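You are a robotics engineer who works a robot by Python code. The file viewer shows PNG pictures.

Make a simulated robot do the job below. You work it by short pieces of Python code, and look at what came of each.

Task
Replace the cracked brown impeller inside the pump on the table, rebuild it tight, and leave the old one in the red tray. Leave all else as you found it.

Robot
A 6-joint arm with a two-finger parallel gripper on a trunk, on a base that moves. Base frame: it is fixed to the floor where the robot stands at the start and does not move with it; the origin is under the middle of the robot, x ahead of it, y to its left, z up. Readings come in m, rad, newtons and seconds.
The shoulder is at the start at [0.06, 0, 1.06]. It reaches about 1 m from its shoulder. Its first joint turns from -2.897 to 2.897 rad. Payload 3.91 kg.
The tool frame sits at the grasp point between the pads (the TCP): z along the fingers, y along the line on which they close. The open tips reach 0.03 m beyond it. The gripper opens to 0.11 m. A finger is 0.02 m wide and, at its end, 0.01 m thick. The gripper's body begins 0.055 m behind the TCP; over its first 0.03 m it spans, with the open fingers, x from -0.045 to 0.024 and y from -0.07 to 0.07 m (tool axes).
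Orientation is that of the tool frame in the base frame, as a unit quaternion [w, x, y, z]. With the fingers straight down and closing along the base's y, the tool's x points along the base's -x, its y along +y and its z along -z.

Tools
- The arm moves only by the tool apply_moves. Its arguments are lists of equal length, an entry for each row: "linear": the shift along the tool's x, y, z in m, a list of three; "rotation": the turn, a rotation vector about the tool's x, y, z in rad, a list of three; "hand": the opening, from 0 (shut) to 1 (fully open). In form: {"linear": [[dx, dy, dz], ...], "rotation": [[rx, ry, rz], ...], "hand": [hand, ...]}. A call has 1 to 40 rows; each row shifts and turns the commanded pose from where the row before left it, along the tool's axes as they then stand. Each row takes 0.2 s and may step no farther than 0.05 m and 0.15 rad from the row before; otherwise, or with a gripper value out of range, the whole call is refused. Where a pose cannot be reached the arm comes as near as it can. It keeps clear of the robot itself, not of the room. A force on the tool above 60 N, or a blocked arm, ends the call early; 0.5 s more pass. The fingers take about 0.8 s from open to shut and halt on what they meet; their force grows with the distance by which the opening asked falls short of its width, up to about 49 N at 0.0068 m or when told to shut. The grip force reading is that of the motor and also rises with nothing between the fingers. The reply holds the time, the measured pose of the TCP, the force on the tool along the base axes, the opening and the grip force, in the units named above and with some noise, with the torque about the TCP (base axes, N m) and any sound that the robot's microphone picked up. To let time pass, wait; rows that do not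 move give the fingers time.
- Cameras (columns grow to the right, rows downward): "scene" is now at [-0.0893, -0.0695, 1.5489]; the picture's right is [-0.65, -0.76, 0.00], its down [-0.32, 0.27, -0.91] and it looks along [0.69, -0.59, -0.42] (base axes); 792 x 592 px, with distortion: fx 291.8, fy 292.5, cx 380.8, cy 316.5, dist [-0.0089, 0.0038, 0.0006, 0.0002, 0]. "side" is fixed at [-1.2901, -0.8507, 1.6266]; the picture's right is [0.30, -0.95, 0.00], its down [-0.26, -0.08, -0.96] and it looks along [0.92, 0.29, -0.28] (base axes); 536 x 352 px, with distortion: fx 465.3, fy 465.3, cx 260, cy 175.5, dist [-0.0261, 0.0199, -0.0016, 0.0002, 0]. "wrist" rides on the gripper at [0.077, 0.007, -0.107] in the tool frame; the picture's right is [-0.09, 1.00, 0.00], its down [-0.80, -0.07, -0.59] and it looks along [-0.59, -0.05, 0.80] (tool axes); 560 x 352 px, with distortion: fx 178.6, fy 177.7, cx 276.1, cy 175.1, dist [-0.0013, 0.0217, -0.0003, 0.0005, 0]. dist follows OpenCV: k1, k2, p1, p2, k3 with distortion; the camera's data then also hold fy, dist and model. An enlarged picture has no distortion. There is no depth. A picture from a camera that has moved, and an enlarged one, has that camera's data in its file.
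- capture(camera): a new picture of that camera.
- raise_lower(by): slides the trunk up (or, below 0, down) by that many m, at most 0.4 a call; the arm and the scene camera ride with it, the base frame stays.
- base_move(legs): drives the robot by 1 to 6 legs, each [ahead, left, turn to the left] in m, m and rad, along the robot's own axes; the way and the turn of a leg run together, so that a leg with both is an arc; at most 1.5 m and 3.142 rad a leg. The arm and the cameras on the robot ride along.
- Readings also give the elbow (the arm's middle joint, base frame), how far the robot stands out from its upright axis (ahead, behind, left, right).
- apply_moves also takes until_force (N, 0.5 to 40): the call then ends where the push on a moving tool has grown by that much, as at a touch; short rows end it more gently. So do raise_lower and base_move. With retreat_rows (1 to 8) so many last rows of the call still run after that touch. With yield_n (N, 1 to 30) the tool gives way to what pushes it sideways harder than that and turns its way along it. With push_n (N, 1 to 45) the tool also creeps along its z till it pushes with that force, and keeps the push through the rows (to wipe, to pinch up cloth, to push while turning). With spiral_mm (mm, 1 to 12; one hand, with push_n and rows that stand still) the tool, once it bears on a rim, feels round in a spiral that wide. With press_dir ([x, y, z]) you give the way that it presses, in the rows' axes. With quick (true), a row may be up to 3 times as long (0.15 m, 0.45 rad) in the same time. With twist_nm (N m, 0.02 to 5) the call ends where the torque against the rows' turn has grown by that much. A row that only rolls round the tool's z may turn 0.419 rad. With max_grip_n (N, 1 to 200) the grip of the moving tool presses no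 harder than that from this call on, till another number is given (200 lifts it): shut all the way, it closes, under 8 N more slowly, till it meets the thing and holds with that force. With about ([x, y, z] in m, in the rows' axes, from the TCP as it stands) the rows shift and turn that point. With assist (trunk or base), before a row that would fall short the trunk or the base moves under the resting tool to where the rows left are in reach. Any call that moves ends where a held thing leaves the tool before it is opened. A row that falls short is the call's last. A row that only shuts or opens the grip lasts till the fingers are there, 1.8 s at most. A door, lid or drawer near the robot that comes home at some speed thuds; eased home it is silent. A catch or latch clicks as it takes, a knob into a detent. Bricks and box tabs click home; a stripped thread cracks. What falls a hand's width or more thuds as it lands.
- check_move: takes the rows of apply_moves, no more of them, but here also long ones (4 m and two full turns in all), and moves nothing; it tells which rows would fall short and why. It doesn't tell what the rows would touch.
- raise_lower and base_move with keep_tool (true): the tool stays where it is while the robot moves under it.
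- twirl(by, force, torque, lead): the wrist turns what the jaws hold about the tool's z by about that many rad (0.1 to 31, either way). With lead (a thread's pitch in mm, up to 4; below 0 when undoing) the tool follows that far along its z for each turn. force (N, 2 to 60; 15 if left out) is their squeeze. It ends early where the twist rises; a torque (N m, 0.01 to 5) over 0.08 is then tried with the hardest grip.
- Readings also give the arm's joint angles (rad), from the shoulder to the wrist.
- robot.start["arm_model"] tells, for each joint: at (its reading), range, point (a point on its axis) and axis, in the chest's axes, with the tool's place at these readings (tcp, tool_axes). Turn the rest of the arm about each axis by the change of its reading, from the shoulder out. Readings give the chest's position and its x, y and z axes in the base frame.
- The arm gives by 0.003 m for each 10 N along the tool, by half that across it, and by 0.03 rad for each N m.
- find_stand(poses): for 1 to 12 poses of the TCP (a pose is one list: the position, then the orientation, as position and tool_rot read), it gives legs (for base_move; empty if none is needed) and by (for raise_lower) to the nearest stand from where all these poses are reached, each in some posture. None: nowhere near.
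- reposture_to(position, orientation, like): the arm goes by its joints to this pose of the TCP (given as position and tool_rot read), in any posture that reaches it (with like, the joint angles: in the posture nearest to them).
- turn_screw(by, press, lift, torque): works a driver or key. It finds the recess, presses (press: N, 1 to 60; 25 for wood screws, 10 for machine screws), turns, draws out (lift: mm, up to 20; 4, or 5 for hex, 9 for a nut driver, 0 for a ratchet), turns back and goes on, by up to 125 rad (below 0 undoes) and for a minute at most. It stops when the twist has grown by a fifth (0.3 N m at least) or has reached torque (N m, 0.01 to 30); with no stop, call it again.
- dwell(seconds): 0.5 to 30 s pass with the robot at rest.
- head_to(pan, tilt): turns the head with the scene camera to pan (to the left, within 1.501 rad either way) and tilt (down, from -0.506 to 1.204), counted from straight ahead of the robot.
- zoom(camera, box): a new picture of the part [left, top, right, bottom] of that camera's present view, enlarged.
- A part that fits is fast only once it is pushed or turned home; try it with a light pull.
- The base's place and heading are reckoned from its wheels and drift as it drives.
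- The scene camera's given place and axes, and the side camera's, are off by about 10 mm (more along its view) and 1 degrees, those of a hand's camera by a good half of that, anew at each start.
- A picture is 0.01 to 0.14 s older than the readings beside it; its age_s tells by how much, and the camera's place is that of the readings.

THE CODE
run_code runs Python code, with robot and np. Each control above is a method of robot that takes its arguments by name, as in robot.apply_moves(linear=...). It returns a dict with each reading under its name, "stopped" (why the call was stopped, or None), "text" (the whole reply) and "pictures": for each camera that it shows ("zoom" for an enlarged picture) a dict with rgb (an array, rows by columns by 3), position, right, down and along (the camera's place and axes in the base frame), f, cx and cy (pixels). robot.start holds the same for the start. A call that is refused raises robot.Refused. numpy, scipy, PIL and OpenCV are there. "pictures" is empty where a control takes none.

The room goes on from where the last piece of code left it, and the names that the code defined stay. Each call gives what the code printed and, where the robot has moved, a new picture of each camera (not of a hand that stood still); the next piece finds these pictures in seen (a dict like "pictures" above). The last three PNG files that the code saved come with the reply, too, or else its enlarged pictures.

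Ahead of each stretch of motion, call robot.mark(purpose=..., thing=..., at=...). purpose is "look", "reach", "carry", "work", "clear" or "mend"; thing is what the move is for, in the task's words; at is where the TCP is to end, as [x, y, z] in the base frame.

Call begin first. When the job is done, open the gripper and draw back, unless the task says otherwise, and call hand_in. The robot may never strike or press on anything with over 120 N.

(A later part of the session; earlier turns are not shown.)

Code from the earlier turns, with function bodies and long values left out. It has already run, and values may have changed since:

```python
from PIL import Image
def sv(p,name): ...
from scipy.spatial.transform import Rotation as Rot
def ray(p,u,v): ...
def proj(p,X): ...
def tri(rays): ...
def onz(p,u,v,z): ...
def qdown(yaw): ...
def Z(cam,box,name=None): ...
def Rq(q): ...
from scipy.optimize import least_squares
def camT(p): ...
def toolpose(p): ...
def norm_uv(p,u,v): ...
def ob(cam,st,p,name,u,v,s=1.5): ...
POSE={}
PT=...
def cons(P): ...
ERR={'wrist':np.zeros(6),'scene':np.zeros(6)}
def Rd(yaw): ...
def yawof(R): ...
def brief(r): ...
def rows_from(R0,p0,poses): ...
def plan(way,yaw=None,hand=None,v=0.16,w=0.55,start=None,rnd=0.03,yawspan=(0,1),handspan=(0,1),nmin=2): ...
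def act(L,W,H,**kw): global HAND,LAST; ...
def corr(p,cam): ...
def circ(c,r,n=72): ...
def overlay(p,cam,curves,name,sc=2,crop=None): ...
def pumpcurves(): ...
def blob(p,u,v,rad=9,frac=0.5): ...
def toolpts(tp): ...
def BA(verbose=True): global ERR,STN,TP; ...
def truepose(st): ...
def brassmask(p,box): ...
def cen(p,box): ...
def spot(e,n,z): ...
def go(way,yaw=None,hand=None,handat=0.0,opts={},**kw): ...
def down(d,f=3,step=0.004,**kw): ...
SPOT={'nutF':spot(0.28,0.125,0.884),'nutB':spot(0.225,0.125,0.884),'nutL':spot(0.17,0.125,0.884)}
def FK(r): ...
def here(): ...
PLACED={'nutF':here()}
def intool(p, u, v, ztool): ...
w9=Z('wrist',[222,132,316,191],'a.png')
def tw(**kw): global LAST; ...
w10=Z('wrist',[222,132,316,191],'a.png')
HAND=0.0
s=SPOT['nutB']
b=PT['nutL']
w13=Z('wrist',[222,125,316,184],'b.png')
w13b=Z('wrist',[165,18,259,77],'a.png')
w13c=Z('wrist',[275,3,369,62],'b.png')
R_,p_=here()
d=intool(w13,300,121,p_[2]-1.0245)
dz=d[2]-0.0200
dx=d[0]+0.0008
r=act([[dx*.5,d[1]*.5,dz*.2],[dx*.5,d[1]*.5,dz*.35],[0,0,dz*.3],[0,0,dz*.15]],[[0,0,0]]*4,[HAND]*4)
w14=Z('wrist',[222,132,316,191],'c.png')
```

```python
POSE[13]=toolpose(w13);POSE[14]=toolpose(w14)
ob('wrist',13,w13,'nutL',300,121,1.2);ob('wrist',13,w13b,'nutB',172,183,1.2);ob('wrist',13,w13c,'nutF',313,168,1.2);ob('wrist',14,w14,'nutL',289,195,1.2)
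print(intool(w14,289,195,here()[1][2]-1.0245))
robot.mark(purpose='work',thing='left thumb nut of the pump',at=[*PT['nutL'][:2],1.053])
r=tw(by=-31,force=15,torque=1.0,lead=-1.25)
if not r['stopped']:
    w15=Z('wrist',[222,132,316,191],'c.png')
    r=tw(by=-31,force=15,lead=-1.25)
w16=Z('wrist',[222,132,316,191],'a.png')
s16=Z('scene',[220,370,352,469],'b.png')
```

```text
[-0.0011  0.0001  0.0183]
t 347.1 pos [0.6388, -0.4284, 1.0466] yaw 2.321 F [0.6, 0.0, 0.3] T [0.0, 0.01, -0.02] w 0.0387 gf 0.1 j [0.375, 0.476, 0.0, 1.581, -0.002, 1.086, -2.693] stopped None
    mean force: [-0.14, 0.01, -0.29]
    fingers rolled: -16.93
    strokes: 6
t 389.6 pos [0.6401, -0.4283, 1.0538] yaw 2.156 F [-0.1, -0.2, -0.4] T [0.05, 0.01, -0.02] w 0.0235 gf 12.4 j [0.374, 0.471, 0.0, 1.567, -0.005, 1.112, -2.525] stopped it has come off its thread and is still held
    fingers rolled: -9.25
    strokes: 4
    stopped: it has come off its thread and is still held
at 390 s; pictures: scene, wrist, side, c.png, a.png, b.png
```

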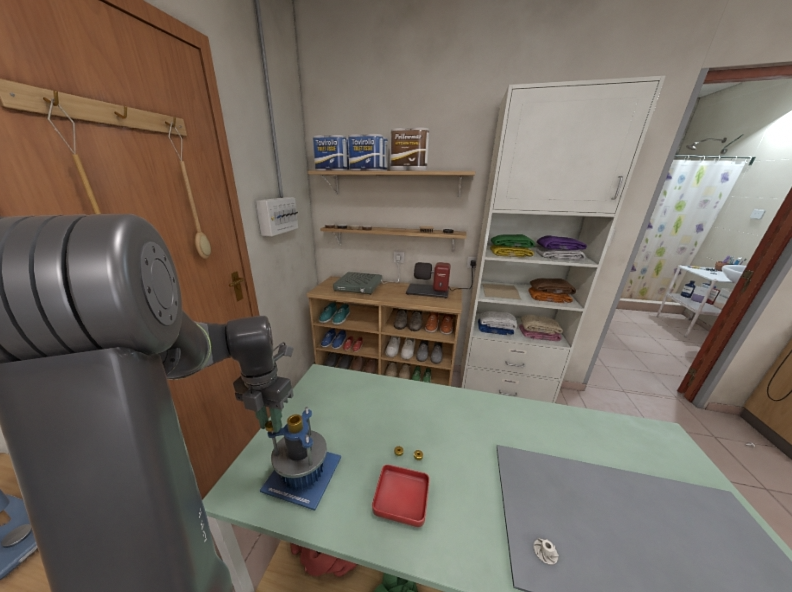

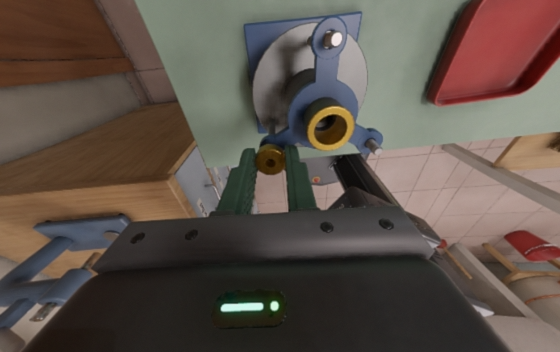

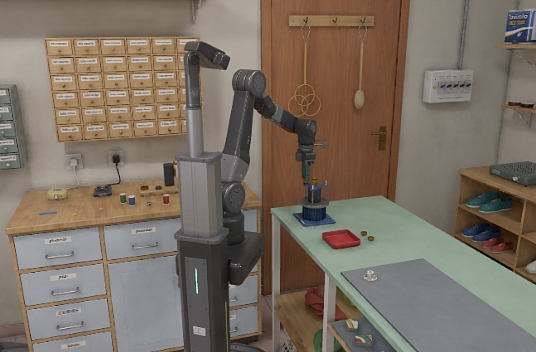

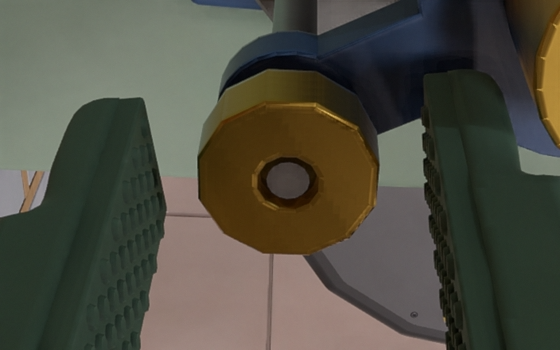

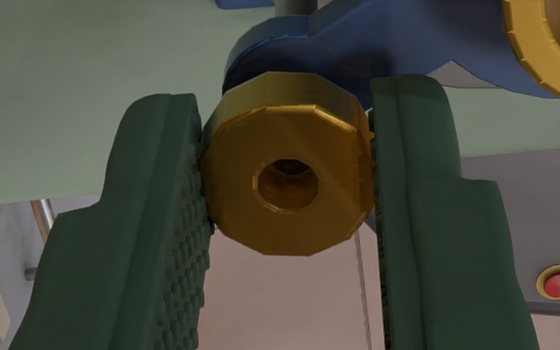

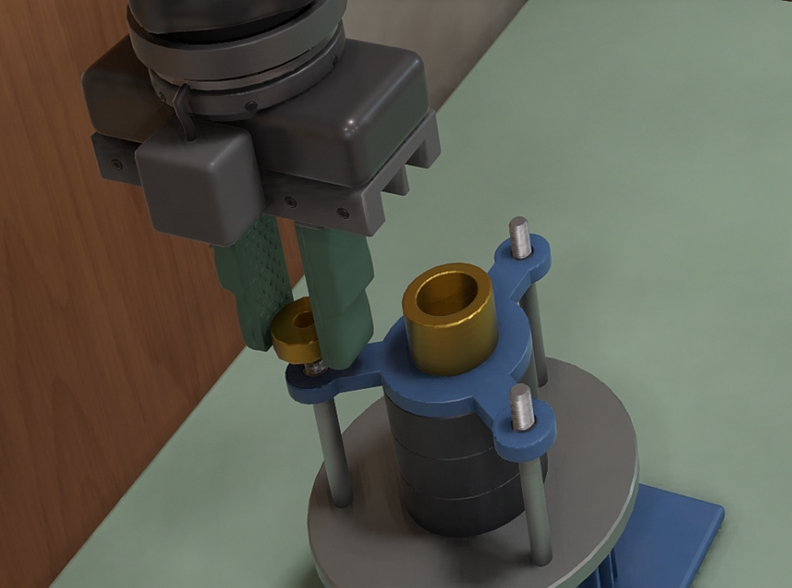

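```python
HAND=0.0
s=SPOT['nutL']
robot.mark(purpose='carry',thing='left thumb nut of the pump',at=s)
R_,p_=here()
r=go([[p_[0],p_[1],1.11],[s[0]+0.01,s[1]+0.04,1.09],[s[0],s[1],0.98],[s[0],s[1],0.893]],yaw=0.6,yawspan=(0.1,0.8),v=0.15,w=0.7,rnd=0.025,opts=dict(max_grip_n=15))
r=down(0.018,f=3,step=0.003)
assert r['stopped'] and 'force' in r['stopped']
PLACED['nutL']=here(); print(PLACED['nutL'][1])
w17=Z('wrist',[222,132,316,191])
robot.mark(purpose='clear',thing='left thumb nut of the pump',at=[*s[:2],0.95])
r=act([[0,0,0]],[[0,0,0]],[0.052/0.11])
BA(False); print(ERR,{k:PT[k] for k in PT})
CP=np.mean([PT[k] for k in('nutL','nutF','nutB')],0); print(CP)
YP=-1.004
R_,p_=PLACED['nutL']
robot.mark(purpose='reach',thing='pump head',at=[CP[0],CP[1],1.044])
r=go([[p_[0],p_[1],1.0],[p_[0]+0.01,p_[1]+0.04,1.11],[CP[0],CP[1],1.12],[CP[0],CP[1],1.078]],yaw=YP,yawspan=(0.25,0.85),v=0.16,w=0.7,rnd=0.03)
print(here()[1])
w18=Z('wrist',[190,85,350,190],'a.png')
s18=Z('scene',[230,380,362,479],'b.png')
```

```text
t 393.9 pos [0.5477, -0.6745, 0.8929] yaw 0.599 F [-0.8, 0.5, -0.5] T [0.01, 0.01, 0.03] w 0.0235 gf 12.3 j [0.883, 0.902, 0.0, 1.354, -0.003, 0.885, -1.48] stopped None
    joints allow a turn about the tool's z of: [4.363, -1.396]
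t 395.5 pos [0.5471, -0.6765, 0.8829] yaw 0.599 F [0.5, 0.0, -0.3] T [0.02, 0.01, -0.02] w 0.0235 gf 12.5 j [0.885, 0.92, 0.0, 1.356, -0.003, 0.866, -1.482] stopped stopped in row 5: the force on the tool changed by as much as was asked; the commanded pose now lies on the row's line, as far along as the tool got
    joints allow a turn about the tool's z of: [4.363, -1.396]
    stopped in row 5: the force on the tool changed by as much as was asked; the commanded pose now lies on the row's line, as far along as the tool got
[ 0.5465 -0.6759  0.8831]
t 396.3 pos [0.5471, -0.6747, 0.8836] yaw 0.599 F [-0.6, -0.3, 0.7] T [-0.03, -0.02, 0.02] w 0.0515 gf 0.0 j [0.885, 0.918, 0.0, 1.36, -0.002, 0.86, -1.482] stopped None
    mean force: [0.1, -0.24, -0.1]
    joints allow a turn about the tool's z of: [4.363, -1.396]
{'wrist': array([-0.0007, -0.0024,  0.0004,  0.0047, -0.0031,  0.0025]), 'scene': array([-0.0065,  0.0039, -0.0035,  0.0072,  0.0076,  0.0211])} {'nutL': array([ 0.6401, -0.4278,  1.0249]), 'nutF': array([ 0.5639, -0.4759,  1.0253]), 'nutB': array([ 0.6438, -0.5178,  1.0251]), 'outlet': array([ 0.6159, -0.4739,  1.0352]), 'rodF': array([ 0.564 , -0.4759,  0.9353]), 'rodL': array([ 0.6402, -0.4277,  0.9353])}
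[ 0.6159 -0.4738  1.0251]
t 401.6 pos [0.6162, -0.4738, 1.0765] yaw -1.002 F [0.7, 0.3, -0.2] T [0.0, 0.01, 0.02] w 0.0515 gf 0.0 j [0.487, 0.443, 0.0, 1.529, -0.002, 1.164, 0.515] stopped None
    joints allow a turn about the tool's z of: [2.443, -3.491]
[ 0.6155 -0.4731  1.0763]
at 402 s; pictures: scene, wrist, side, a.png, b.png
```

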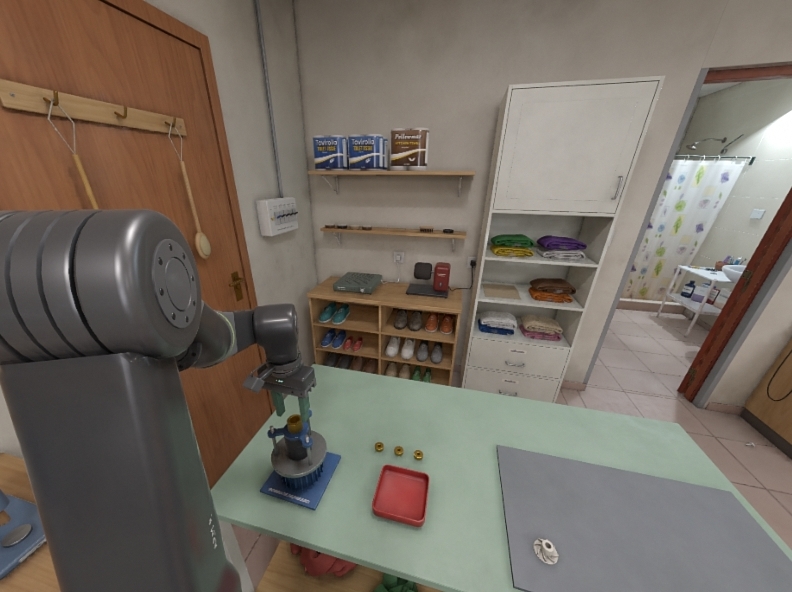

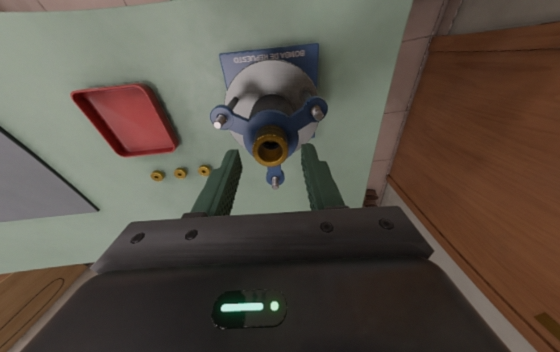

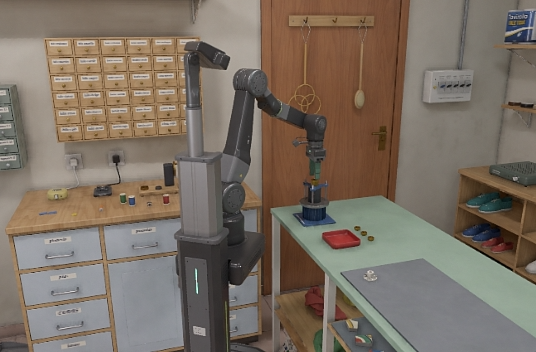

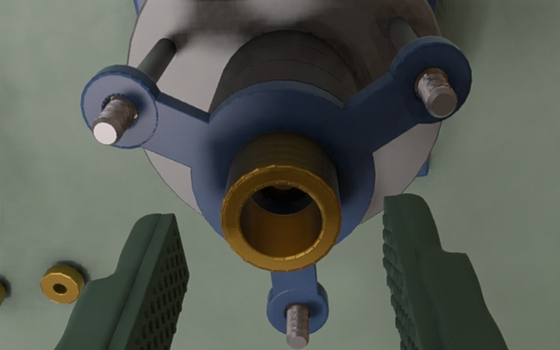

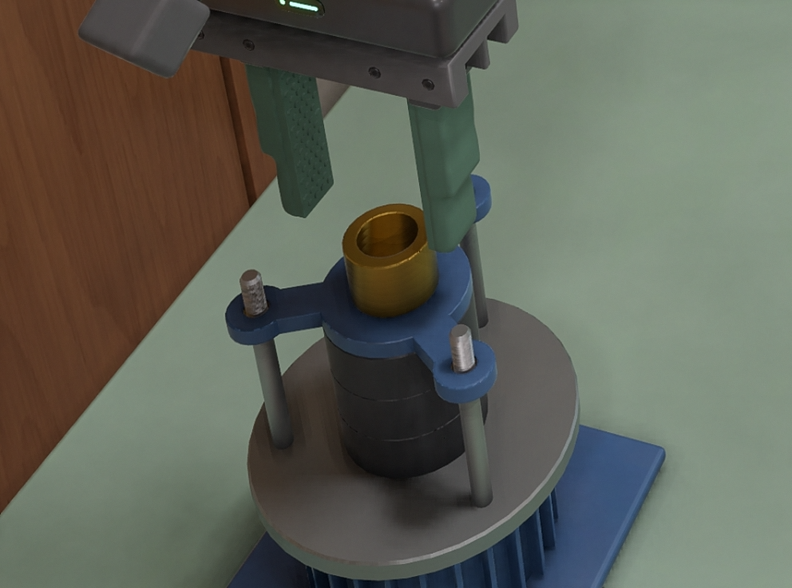

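```python
def pnp(obs,verbose=True):
    # obs: list of (picture, world point, u, v); returns the tool pose that fits best
    R0,p0=here()
    data=[]
    for p,X,u,v in obs:
        q=corr(p,'wrist'); Rt,pt=toolpose(p); Rc,tc=camT(q)
        data.append(((Rt.inv()*Rc),Rt.inv().apply(tc-pt),np.array(X),norm_uv(p,u,v),p['f']))
    def res(x):
        R=Rot.from_rotvec(x[:3])*R0; t=p0+x[3:]; out=[]
        for Rm,tm,X,xy,f in data:
            c=Rm.inv().apply(R.inv().apply(X-t)-tm); out+=list((c[:2]/c[2]-xy)*f/1.0)
        return np.r_[out,x[:3]/0.002,x[3:]/0.001]
    s=least_squares(res,np.zeros(6),x_scale=1e-3)
    if verbose: print('pnp corr',s.x,'res',s.fun[:-6])
    return Rot.from_rotvec(s.x[:3])*R0,p0+s.x[3:]
R_,p_=pnp([(w18,PT['nutF'],104,133),(w18,PT['nutL'],443,105),(w18,PT['nutB'],298,342),(w18,PT['outlet'],281,218)])
print(p_,(R_*Rd(YP).inv()).as_rotvec())
tgt=np.array([CP[0],CP[1],1.0455])
r=go([tgt],yaw=YP,start=(R_,p_),v=0.05)
robot.mark(purpose='reach',thing='pump head',at=list(tgt))
r=act([[0,0,0]],[[0,0,0]],[0.0],max_grip_n=25)
w19=Z('wrist',[190,95,350,200],'a.png')
w19F=Z('wrist',[170,100,264,159],'b.png');w19L=Z('wrist',[280,90,374,149],'c.png')
s19=Z('scene',[230,380,362,479])
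print(here()[1])
```

```text
pnp corr [0.0007 0.0001 0.0001 0.0001 0.0015 0.0008] res [ 0.6395 -1.3948  0.2025 -2.1136 -0.366  -1.0148 -0.3614  4.3559]
[ 0.6156 -0.4716  1.0771] [-0.0025 -0.0006  0.0014]
t 402.8 pos [0.6159, -0.4761, 1.0453] yaw -1.002 F [0.1, 0.4, -0.5] T [-0.02, 0.03, 0.02] w 0.0515 gf 0.0 j [0.492, 0.489, 0.0, 1.567, -0.002, 1.082, 0.511] stopped None
    joints allow a turn about the tool's z of: [2.443, -3.491]
t 404.2 pos [0.616, -0.4765, 1.0454] yaw -1.008 F [-0.1, 0.3, 2.5] T [-0.03, -0.03, -0.02] w 0.0338 gf 25.2 j [0.494, 0.492, 0.0, 1.562, 0.0, 1.087, 0.517] stopped None
    mean force: [-0.03, 0.29, 0.21]
    joints allow a turn about the tool's z of: [2.443, -3.491]
[ 0.6157 -0.4759  1.0458]
at 404 s; pictures: scene, wrist, side, a.png, b.png, c.png
```

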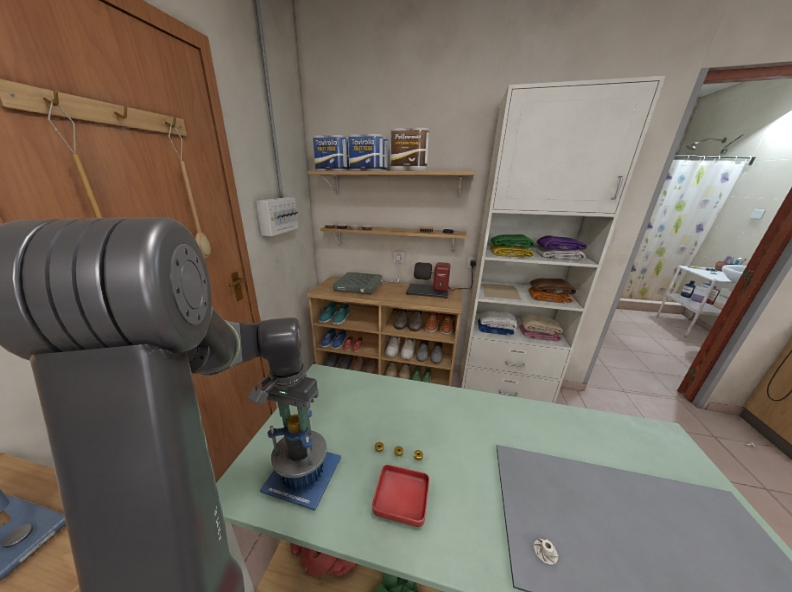

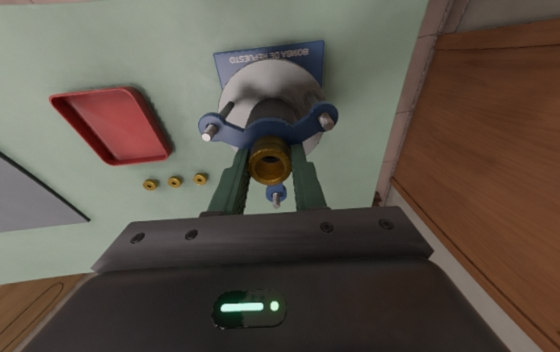

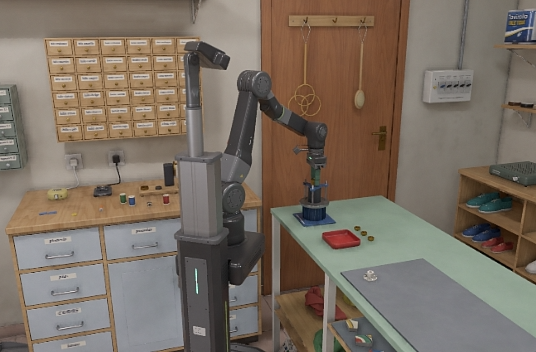

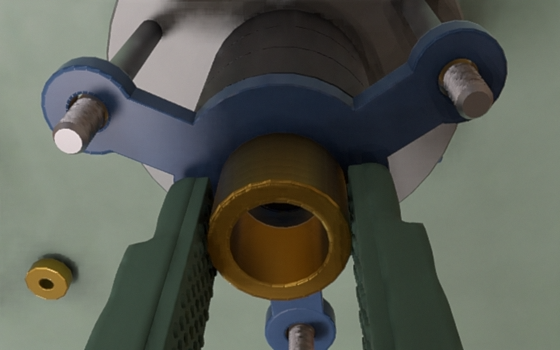

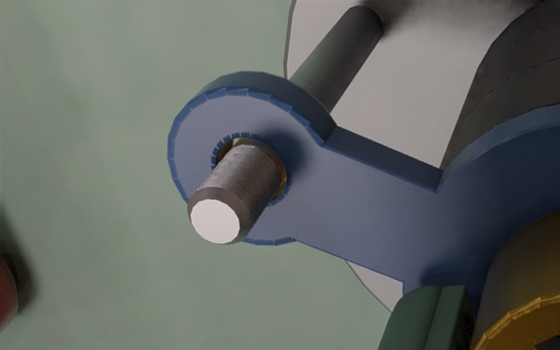

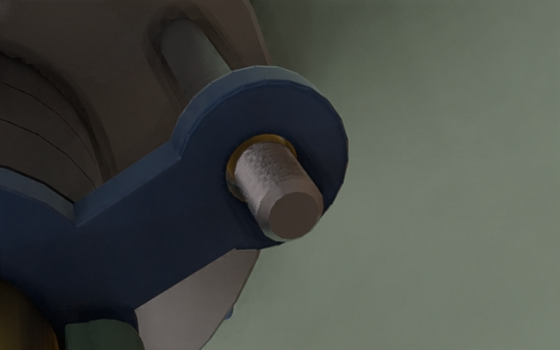

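```python
GR={'head':here()}
SPOT['head']=spot(0.402,-0.005,0.895)
s=SPOT['head']
robot.mark(purpose='carry',thing='pump head',at=s)
r=act([[0,0,-0.003],[0,0,-0.005],[0,0,-0.006],[0,0,-0.007],[0,0,-0.007]],[[0,0,0]]*5,[0.0]*5,until_force=15)
w20=Z('wrist',[190,95,350,200],'a.png')
w20F=Z('wrist',[170,100,264,159]);w20L=Z('wrist',[280,90,374,149])
s20=Z('scene',[230,380,362,479],'b.png')
d20=Z('side',[270,150,360,210],'c.png')
print(here()[1])
```

```text
t 405.9 pos [0.616, -0.477, 1.0738] yaw -1.008 F [-0.3, 0.1, -3.0] T [0.05, 0.02, 0.0] w 0.0338 gf 25.1 j [0.492, 0.454, 0.0, 1.527, 0.0, 1.162, 0.518] stopped None
    joints allow a turn about the tool's z of: [2.443, -3.491]
[ 0.6158 -0.476   1.0731]
at 406 s; pictures: scene, wrist, side, a.png, b.png, c.png
```

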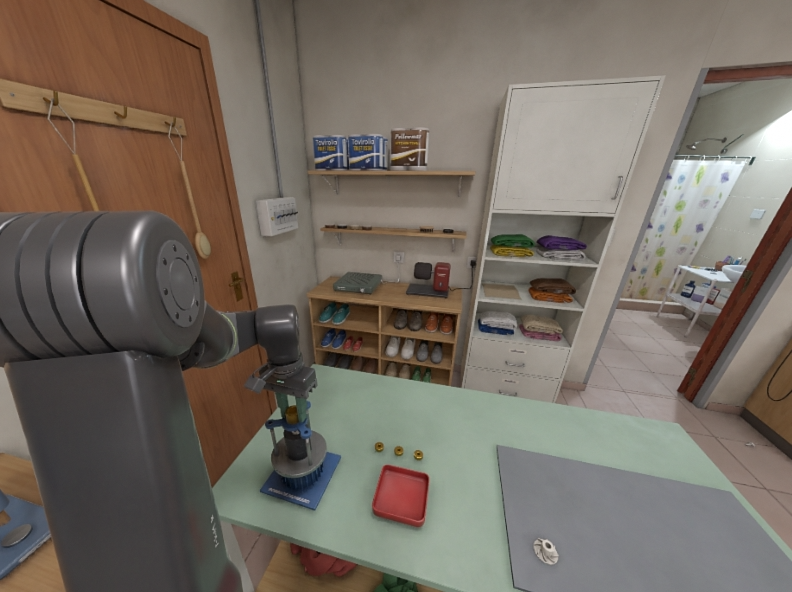

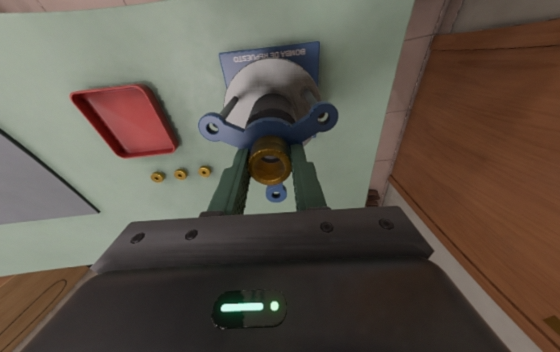

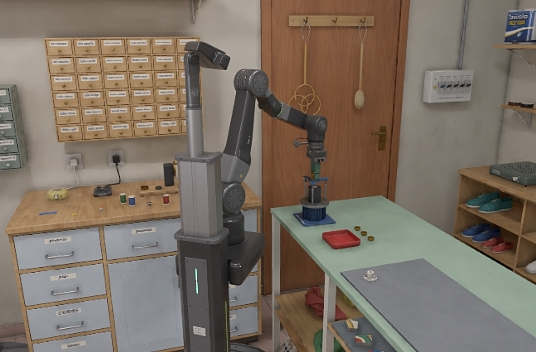

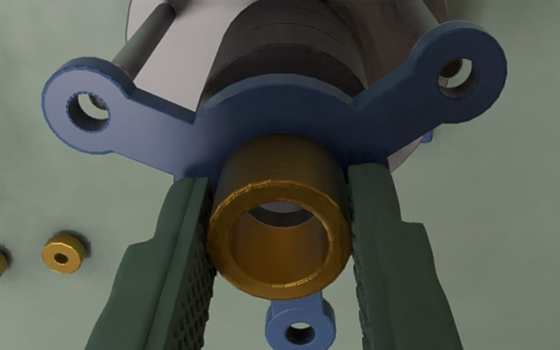

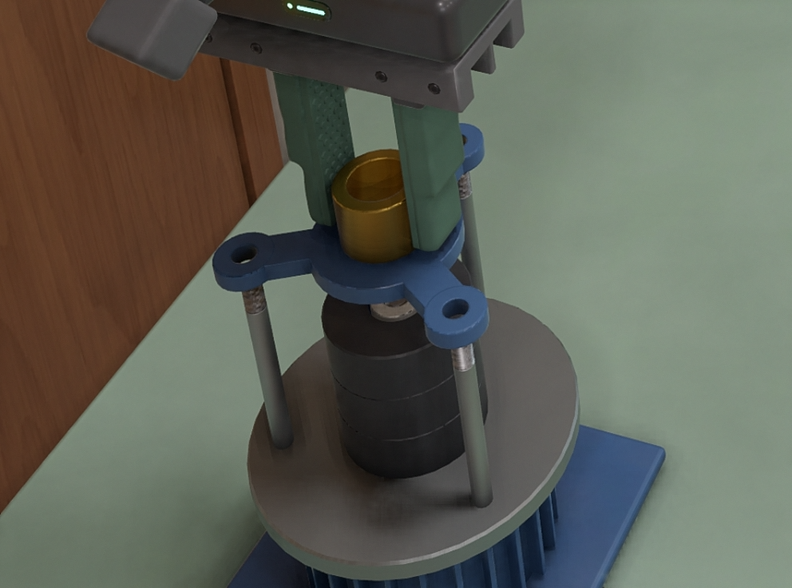

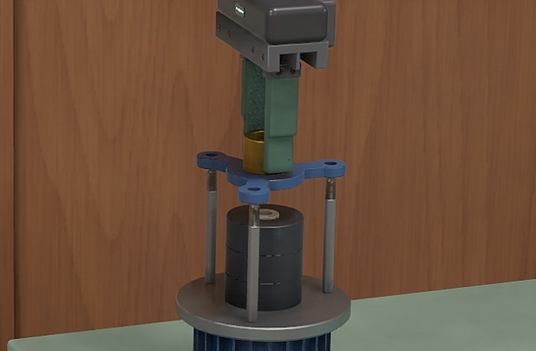

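```python
R_,p_=here()
r=go([[p_[0],p_[1],1.105],[s[0]+0.04,s[1]+0.03,1.06],[s[0],s[1],0.97],[s[0],s[1],0.904]],yaw=YP,v=0.15,rnd=0.03)
r=down(0.021,f=4,step=0.003)
assert r['stopped'] and 'force' in r['stopped']
PLACED['head']=here(); print(PLACED['head'][1])
w21=Z('wrist',[190,95,350,200])
robot.mark(purpose='clear',thing='pump head',at=[*s[:2],0.96])
r=act([[0,0,0]],[[0,0,0]],[0.052/0.11])
sp=Z('scene',[250,400,382,499],'a.png')
R_,p_=PLACED['head']
robot.mark(purpose='reach',thing='top stage casing of the pump',at=[CP[0],CP[1],1.012])
r=go([[p_[0],p_[1],0.98],[CP[0]-0.12,CP[1]-0.08,1.10],[CP[0],CP[1],1.10],[CP[0],CP[1],1.066]],yaw=YP,hand=0.078/0.11,handat=0.25,v=0.16,rnd=0.03)
print(here()[1])
w22=Z('wrist',[190,85,350,195],'b.png')
s22=Z('scene',[230,380,362,479],'c.png')
```

```text
t 411.5 pos [0.2844, -0.701, 0.904] yaw -0.999 F [0.2, -0.4, -3.2] T [-0.01, 0.02, 0.0] w 0.0338 gf 25.1 j [1.365, 0.791, 0.0, 1.559, 0.002, 0.796, -0.367] stopped None
    joints allow a turn about the tool's z of: [3.316, -2.618]
t 413.2 pos [0.2837, -0.6992, 0.8925] yaw -0.999 F [-0.2, 0.0, -3.2] T [-0.02, 0.03, 0.04] w 0.0338 gf 25.0 j [1.365, 0.812, 0.0, 1.562, 0.002, 0.771, -0.365] stopped stopped in row 6: the force on the tool changed by as much as was asked; the commanded pose now lies on the row's line, as far along as the tool got
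    joints allow a turn about the tool's z of: [3.316, -2.618]
    stopped in row 6: the force on the tool changed by as much as was asked; the commanded pose now lies on the row's line, as far along as the tool got
[ 0.2826 -0.6985  0.8923]
t 414.3 pos [0.2827, -0.7006, 0.8918] yaw -0.999 F [-0.1, -0.7, -0.8] T [0.0, -0.01, 0.02] w 0.0522 gf 0.0 j [1.367, 0.813, 0.0, 1.56, 0.002, 0.771, -0.368] stopped None
    mean force: [0.22, 0.25, -0.44]
    joints allow a turn about the tool's z of: [3.316, -2.618]
t 419.2 pos [0.6181, -0.4747, 1.065] yaw -0.999 F [-0.6, 1.1, -0.9] T [-0.01, 0.01, 0.0] w 0.0781 gf 0.0 j [0.487, 0.466, 0.0, 1.536, 0.0, 1.141, 0.515] stopped None
    joints allow a turn about the tool's z of: [2.443, -3.491]
[ 0.6174 -0.4735  1.0651]
at 419 s; pictures: scene, wrist, side, a.png, b.png, c.png
```

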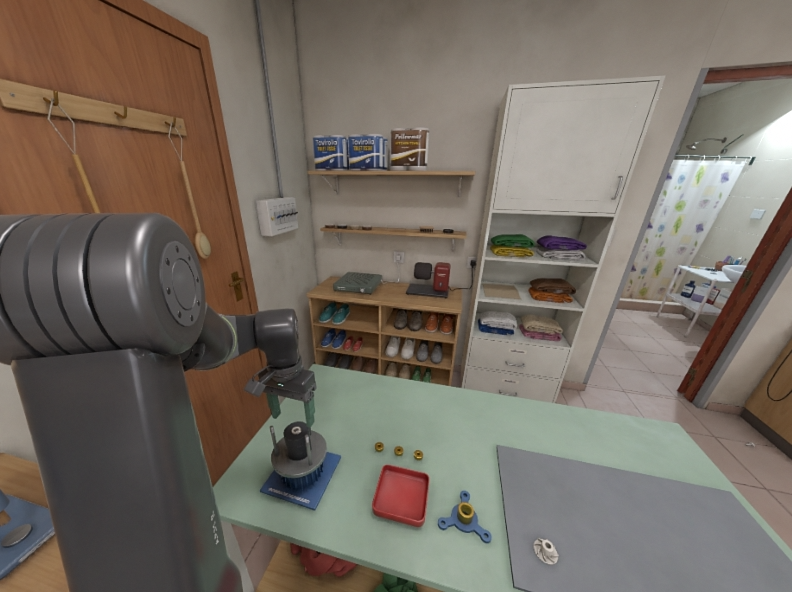

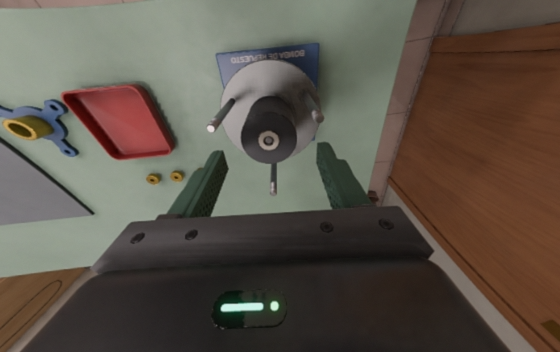

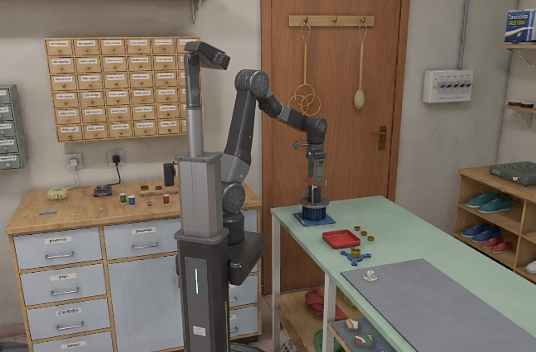

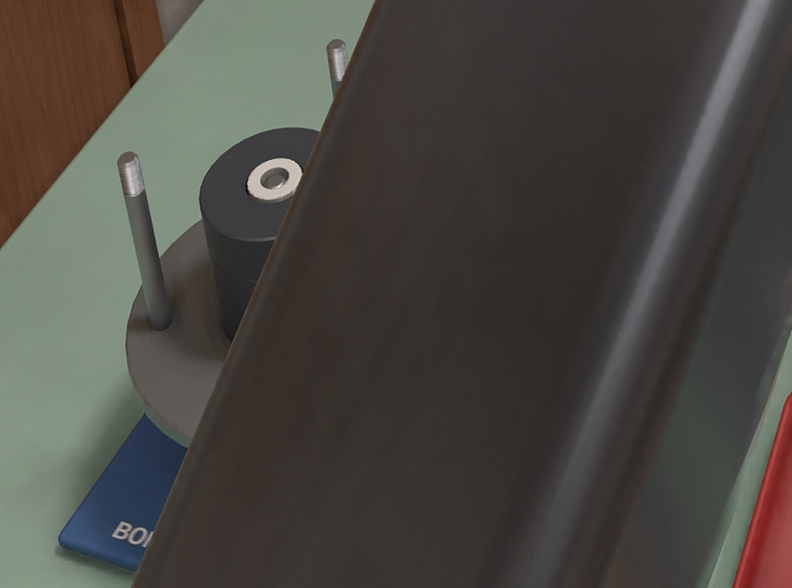

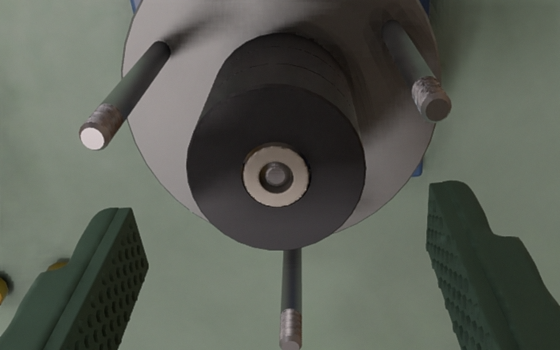

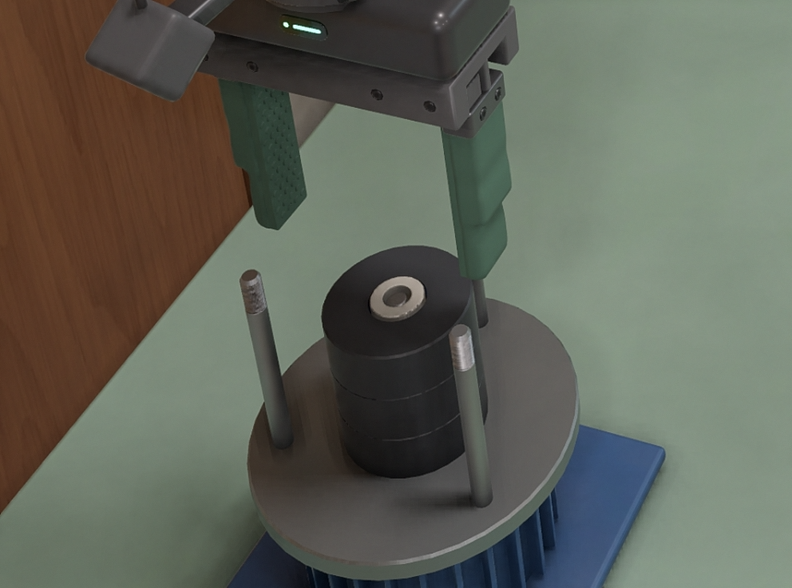

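```python
w22c=Z('wrist',[221,105,315,170]); w22F=Z('wrist',[170,95,264,154]);w22L=Z('wrist',[275,85,369,144]);w22B=Z('wrist',[230,150,324,209])
def tile(ps,name):
    rows=[np.hstack([p['rgb'] for p in ps[i:i+2]]) for i in range(0,len(ps),2)]
    Image.fromarray(np.vstack(rows).astype('uint8')).save(name)
tile([w22c,w22B,w22F,w22L],'a.png')
cv=[circ([*CP[:2],z],0.030) for z in(1.002,0.9797,0.9573,0.935)]+[circ([*CP[:2],1.003],0.011,36)]
overlay(s22,'scene',cv,'b.png',crop=(230,220,600,520),sc=3)
overlay(w22,'wrist',cv+[np.array([PT[k] for k in('nutF','nutL','nutB')])],'c.png')
```

```text
at 419 s; pictures: a.png, b.png, c.png
```

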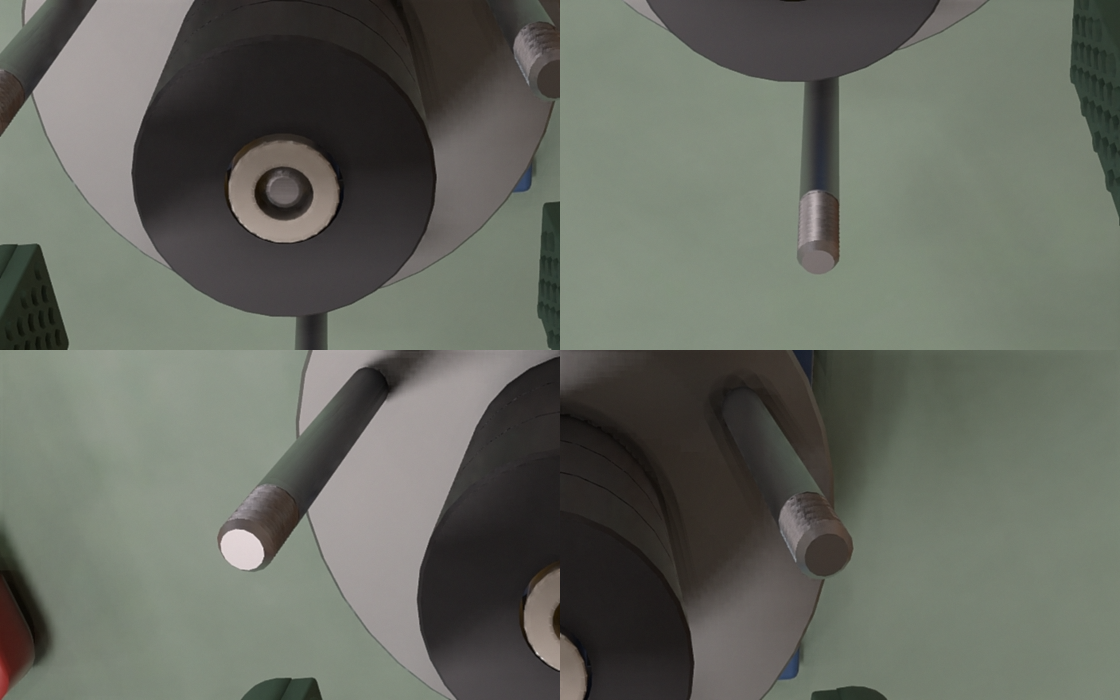

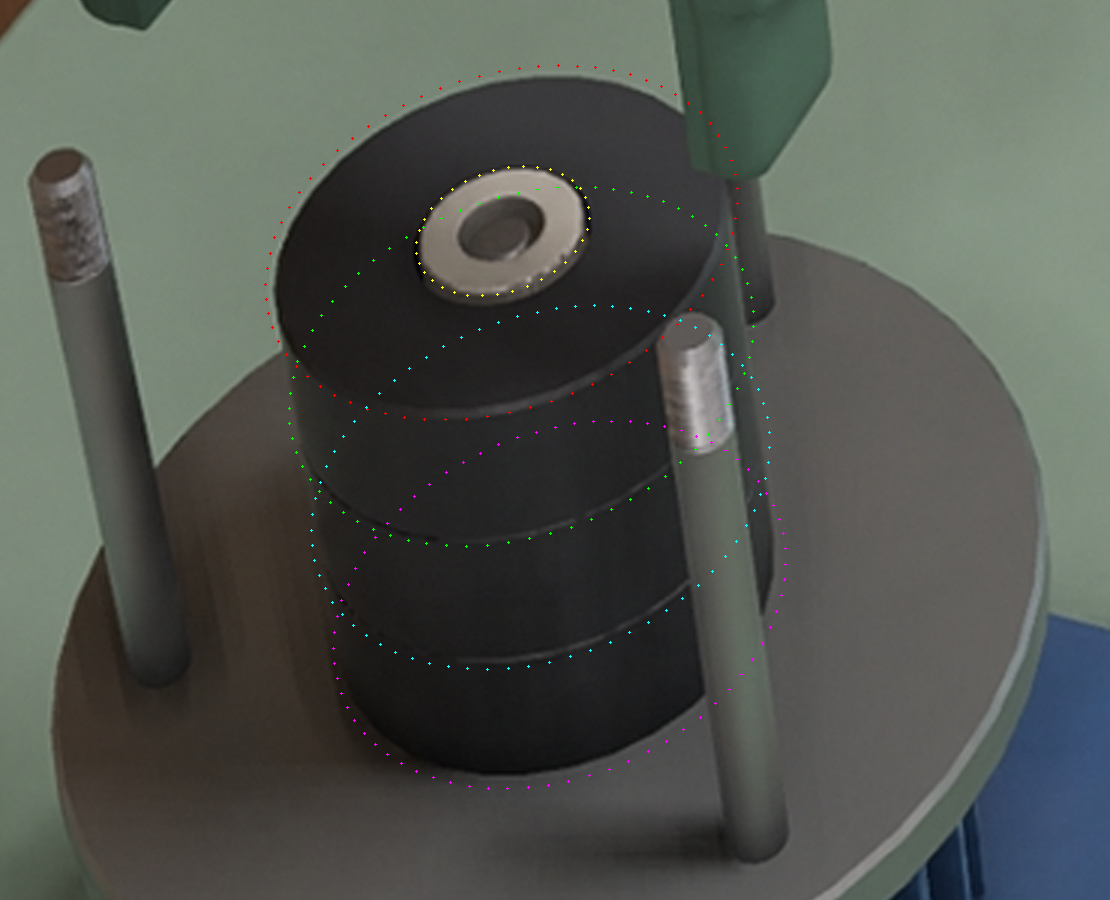

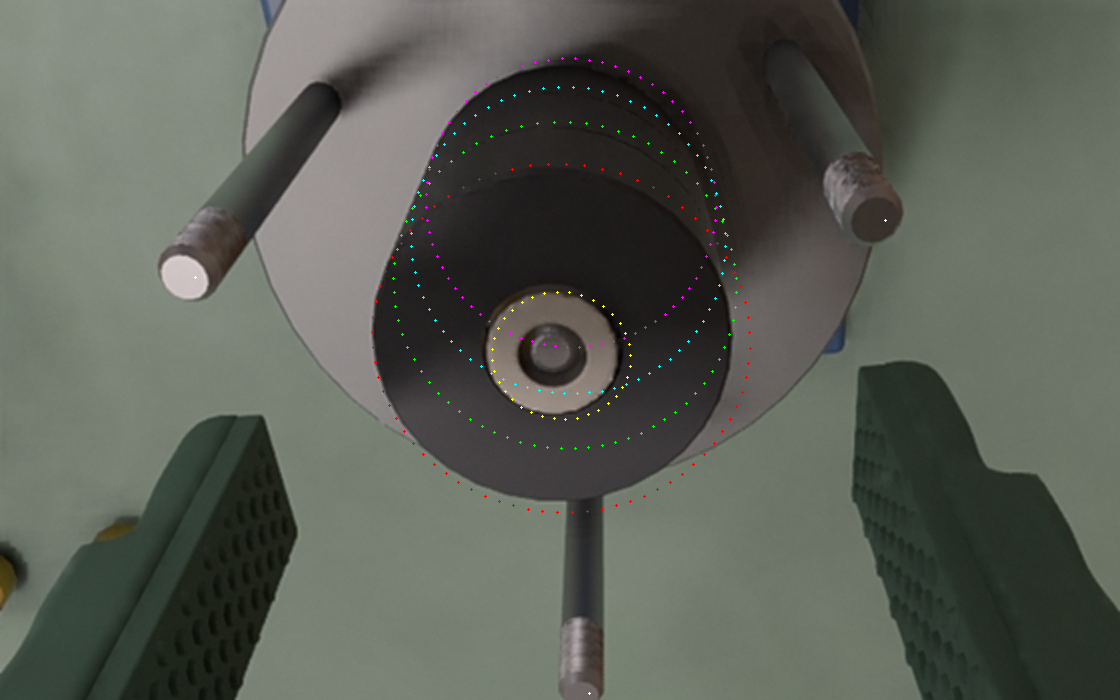

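```python
R_,p_=pnp([(w22F,PT['nutF'],241,199),(w22L,PT['nutL'],266,204),(w22B,PT['nutB'],258,261)])
print(p_,(R_*Rd(YP).inv()).as_rotvec())
POSE[22]=toolpose(w22c)
ob('wrist',22,w22F,'nutF',241,199,1.2);ob('wrist',22,w22L,'nutL',266,204,1.2);ob('wrist',22,w22B,'nutB',258,261,1.2)
for k,uv in {'sc3':(252,66),'sc2':(377,94),'sc1':(430,106)}.items(): ob('scene',22,s22,k,*blob(s22,*uv,rad=9),1)
for k,uv in {'nutL':(250.5,274),'nutF':(460.5,330)}.items(): ob('scene',22,s22,k,*uv,1.2)
print('hub',R_.apply(intool(w22c,284.5,191,p_[2]-1.003))+p_)
tgt=np.array([CP[0],CP[1],1.0145])
r=go([[CP[0],CP[1],1.045],tgt],yaw=YP,start=(R_,p_),v=0.06)
r=act([[0,0,0]],[[0,0,0]],[0.0],max_grip_n=15)
GR['c1']=here(); print(GR['c1'][1])
w23=Z('wrist',[170,95,370,220],'a.png')
s23=Z('scene',[230,380,362,479],'b.png')
```

```text
pnp corr [ 0.0005 -0.0004 -0.0014  0.0007  0.0016 -0.0002] res [ 0.1119 -0.3465  0.3598  0.2104 -0.3819 -0.0155]
[ 0.6181 -0.4719  1.0649] [0.0026 0.0016 0.0024]
hub [ 0.6157 -0.473   1.003 ]
t 420.7 pos [0.6157, -0.4769, 1.0146] yaw -1.009 F [0.4, -0.1, 0.6] T [0.01, -0.01, 0.01] w 0.0781 gf 0.0 j [0.492, 0.532, 0.0, 1.604, -0.002, 1.0, 0.518] stopped None
    joints allow a turn about the tool's z of: [2.443, -3.491]
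t 422.7 pos [0.6156, -0.4767, 1.015] yaw -1.009 F [1.0, 0.6, 1.0] T [0.04, 0.03, -0.02] w 0.0573 gf 14.6 j [0.492, 0.532, 0.0, 1.604, 0.0, 0.998, 0.518] stopped None
    mean force: [0.03, 0.13, 0.43]
    joints allow a turn about the tool's z of: [2.443, -3.491]
[ 0.6157 -0.4757  1.0155]
at 423 s; pictures: scene, wrist, side, a.png, b.png
```

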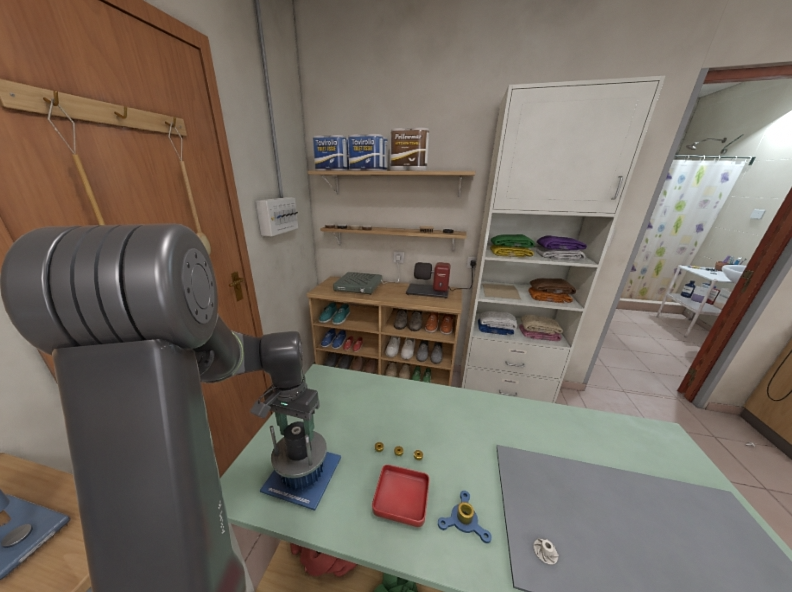

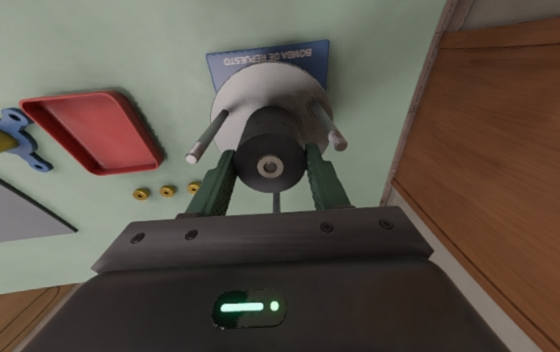

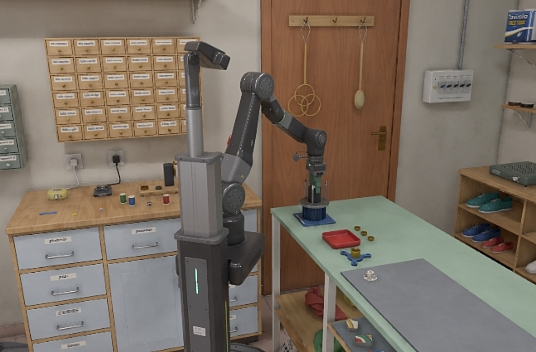

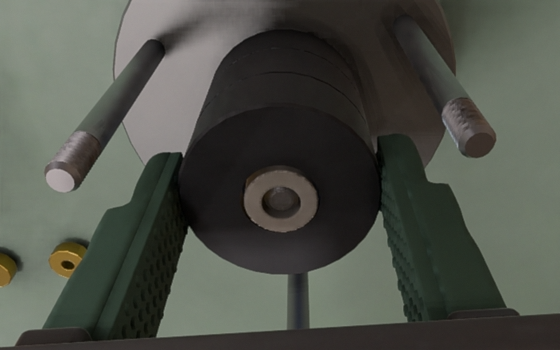

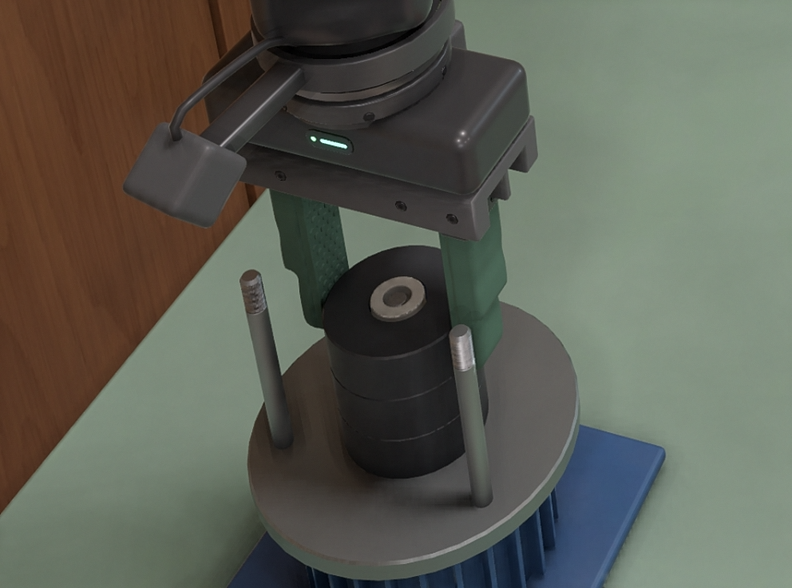

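```python
SPOT['c1']=spot(0.385,0.135,0.886)
s=SPOT['c1']
robot.mark(purpose='carry',thing='top stage casing of the pump',at=s)
w23F=Z('wrist',[150,125,244,184]);w23L=Z('wrist',[290,110,384,169]);w23c=Z('wrist',[221,128,315,198])
r=act([[0,0,-0.003],[0,0,-0.005],[0,0,-0.007],[0,0,-0.008],[0,0,-0.008]],[[0,0,0]]*5,[0.0]*5,until_force=10)
w24=Z('wrist',[170,95,370,220],'a.png')
s24=Z('scene',[230,380,362,479],'b.png')
d24=Z('side',[270,150,360,210],'c.png')
print(here()[1])
```

```text
t 424.4 pos [0.6158, -0.4764, 1.0441] yaw -1.009 F [-0.3, 0.6, -0.3] T [0.03, -0.01, 0.01] w 0.0573 gf 14.0 j [0.494, 0.487, 0.0, 1.569, -0.002, 1.079, 0.517] stopped None
    joints allow a turn about the tool's z of: [2.443, -3.491]
[ 0.6152 -0.4754  1.0453]
at 424 s; pictures: scene, wrist, side, a.png, b.png, c.png
```

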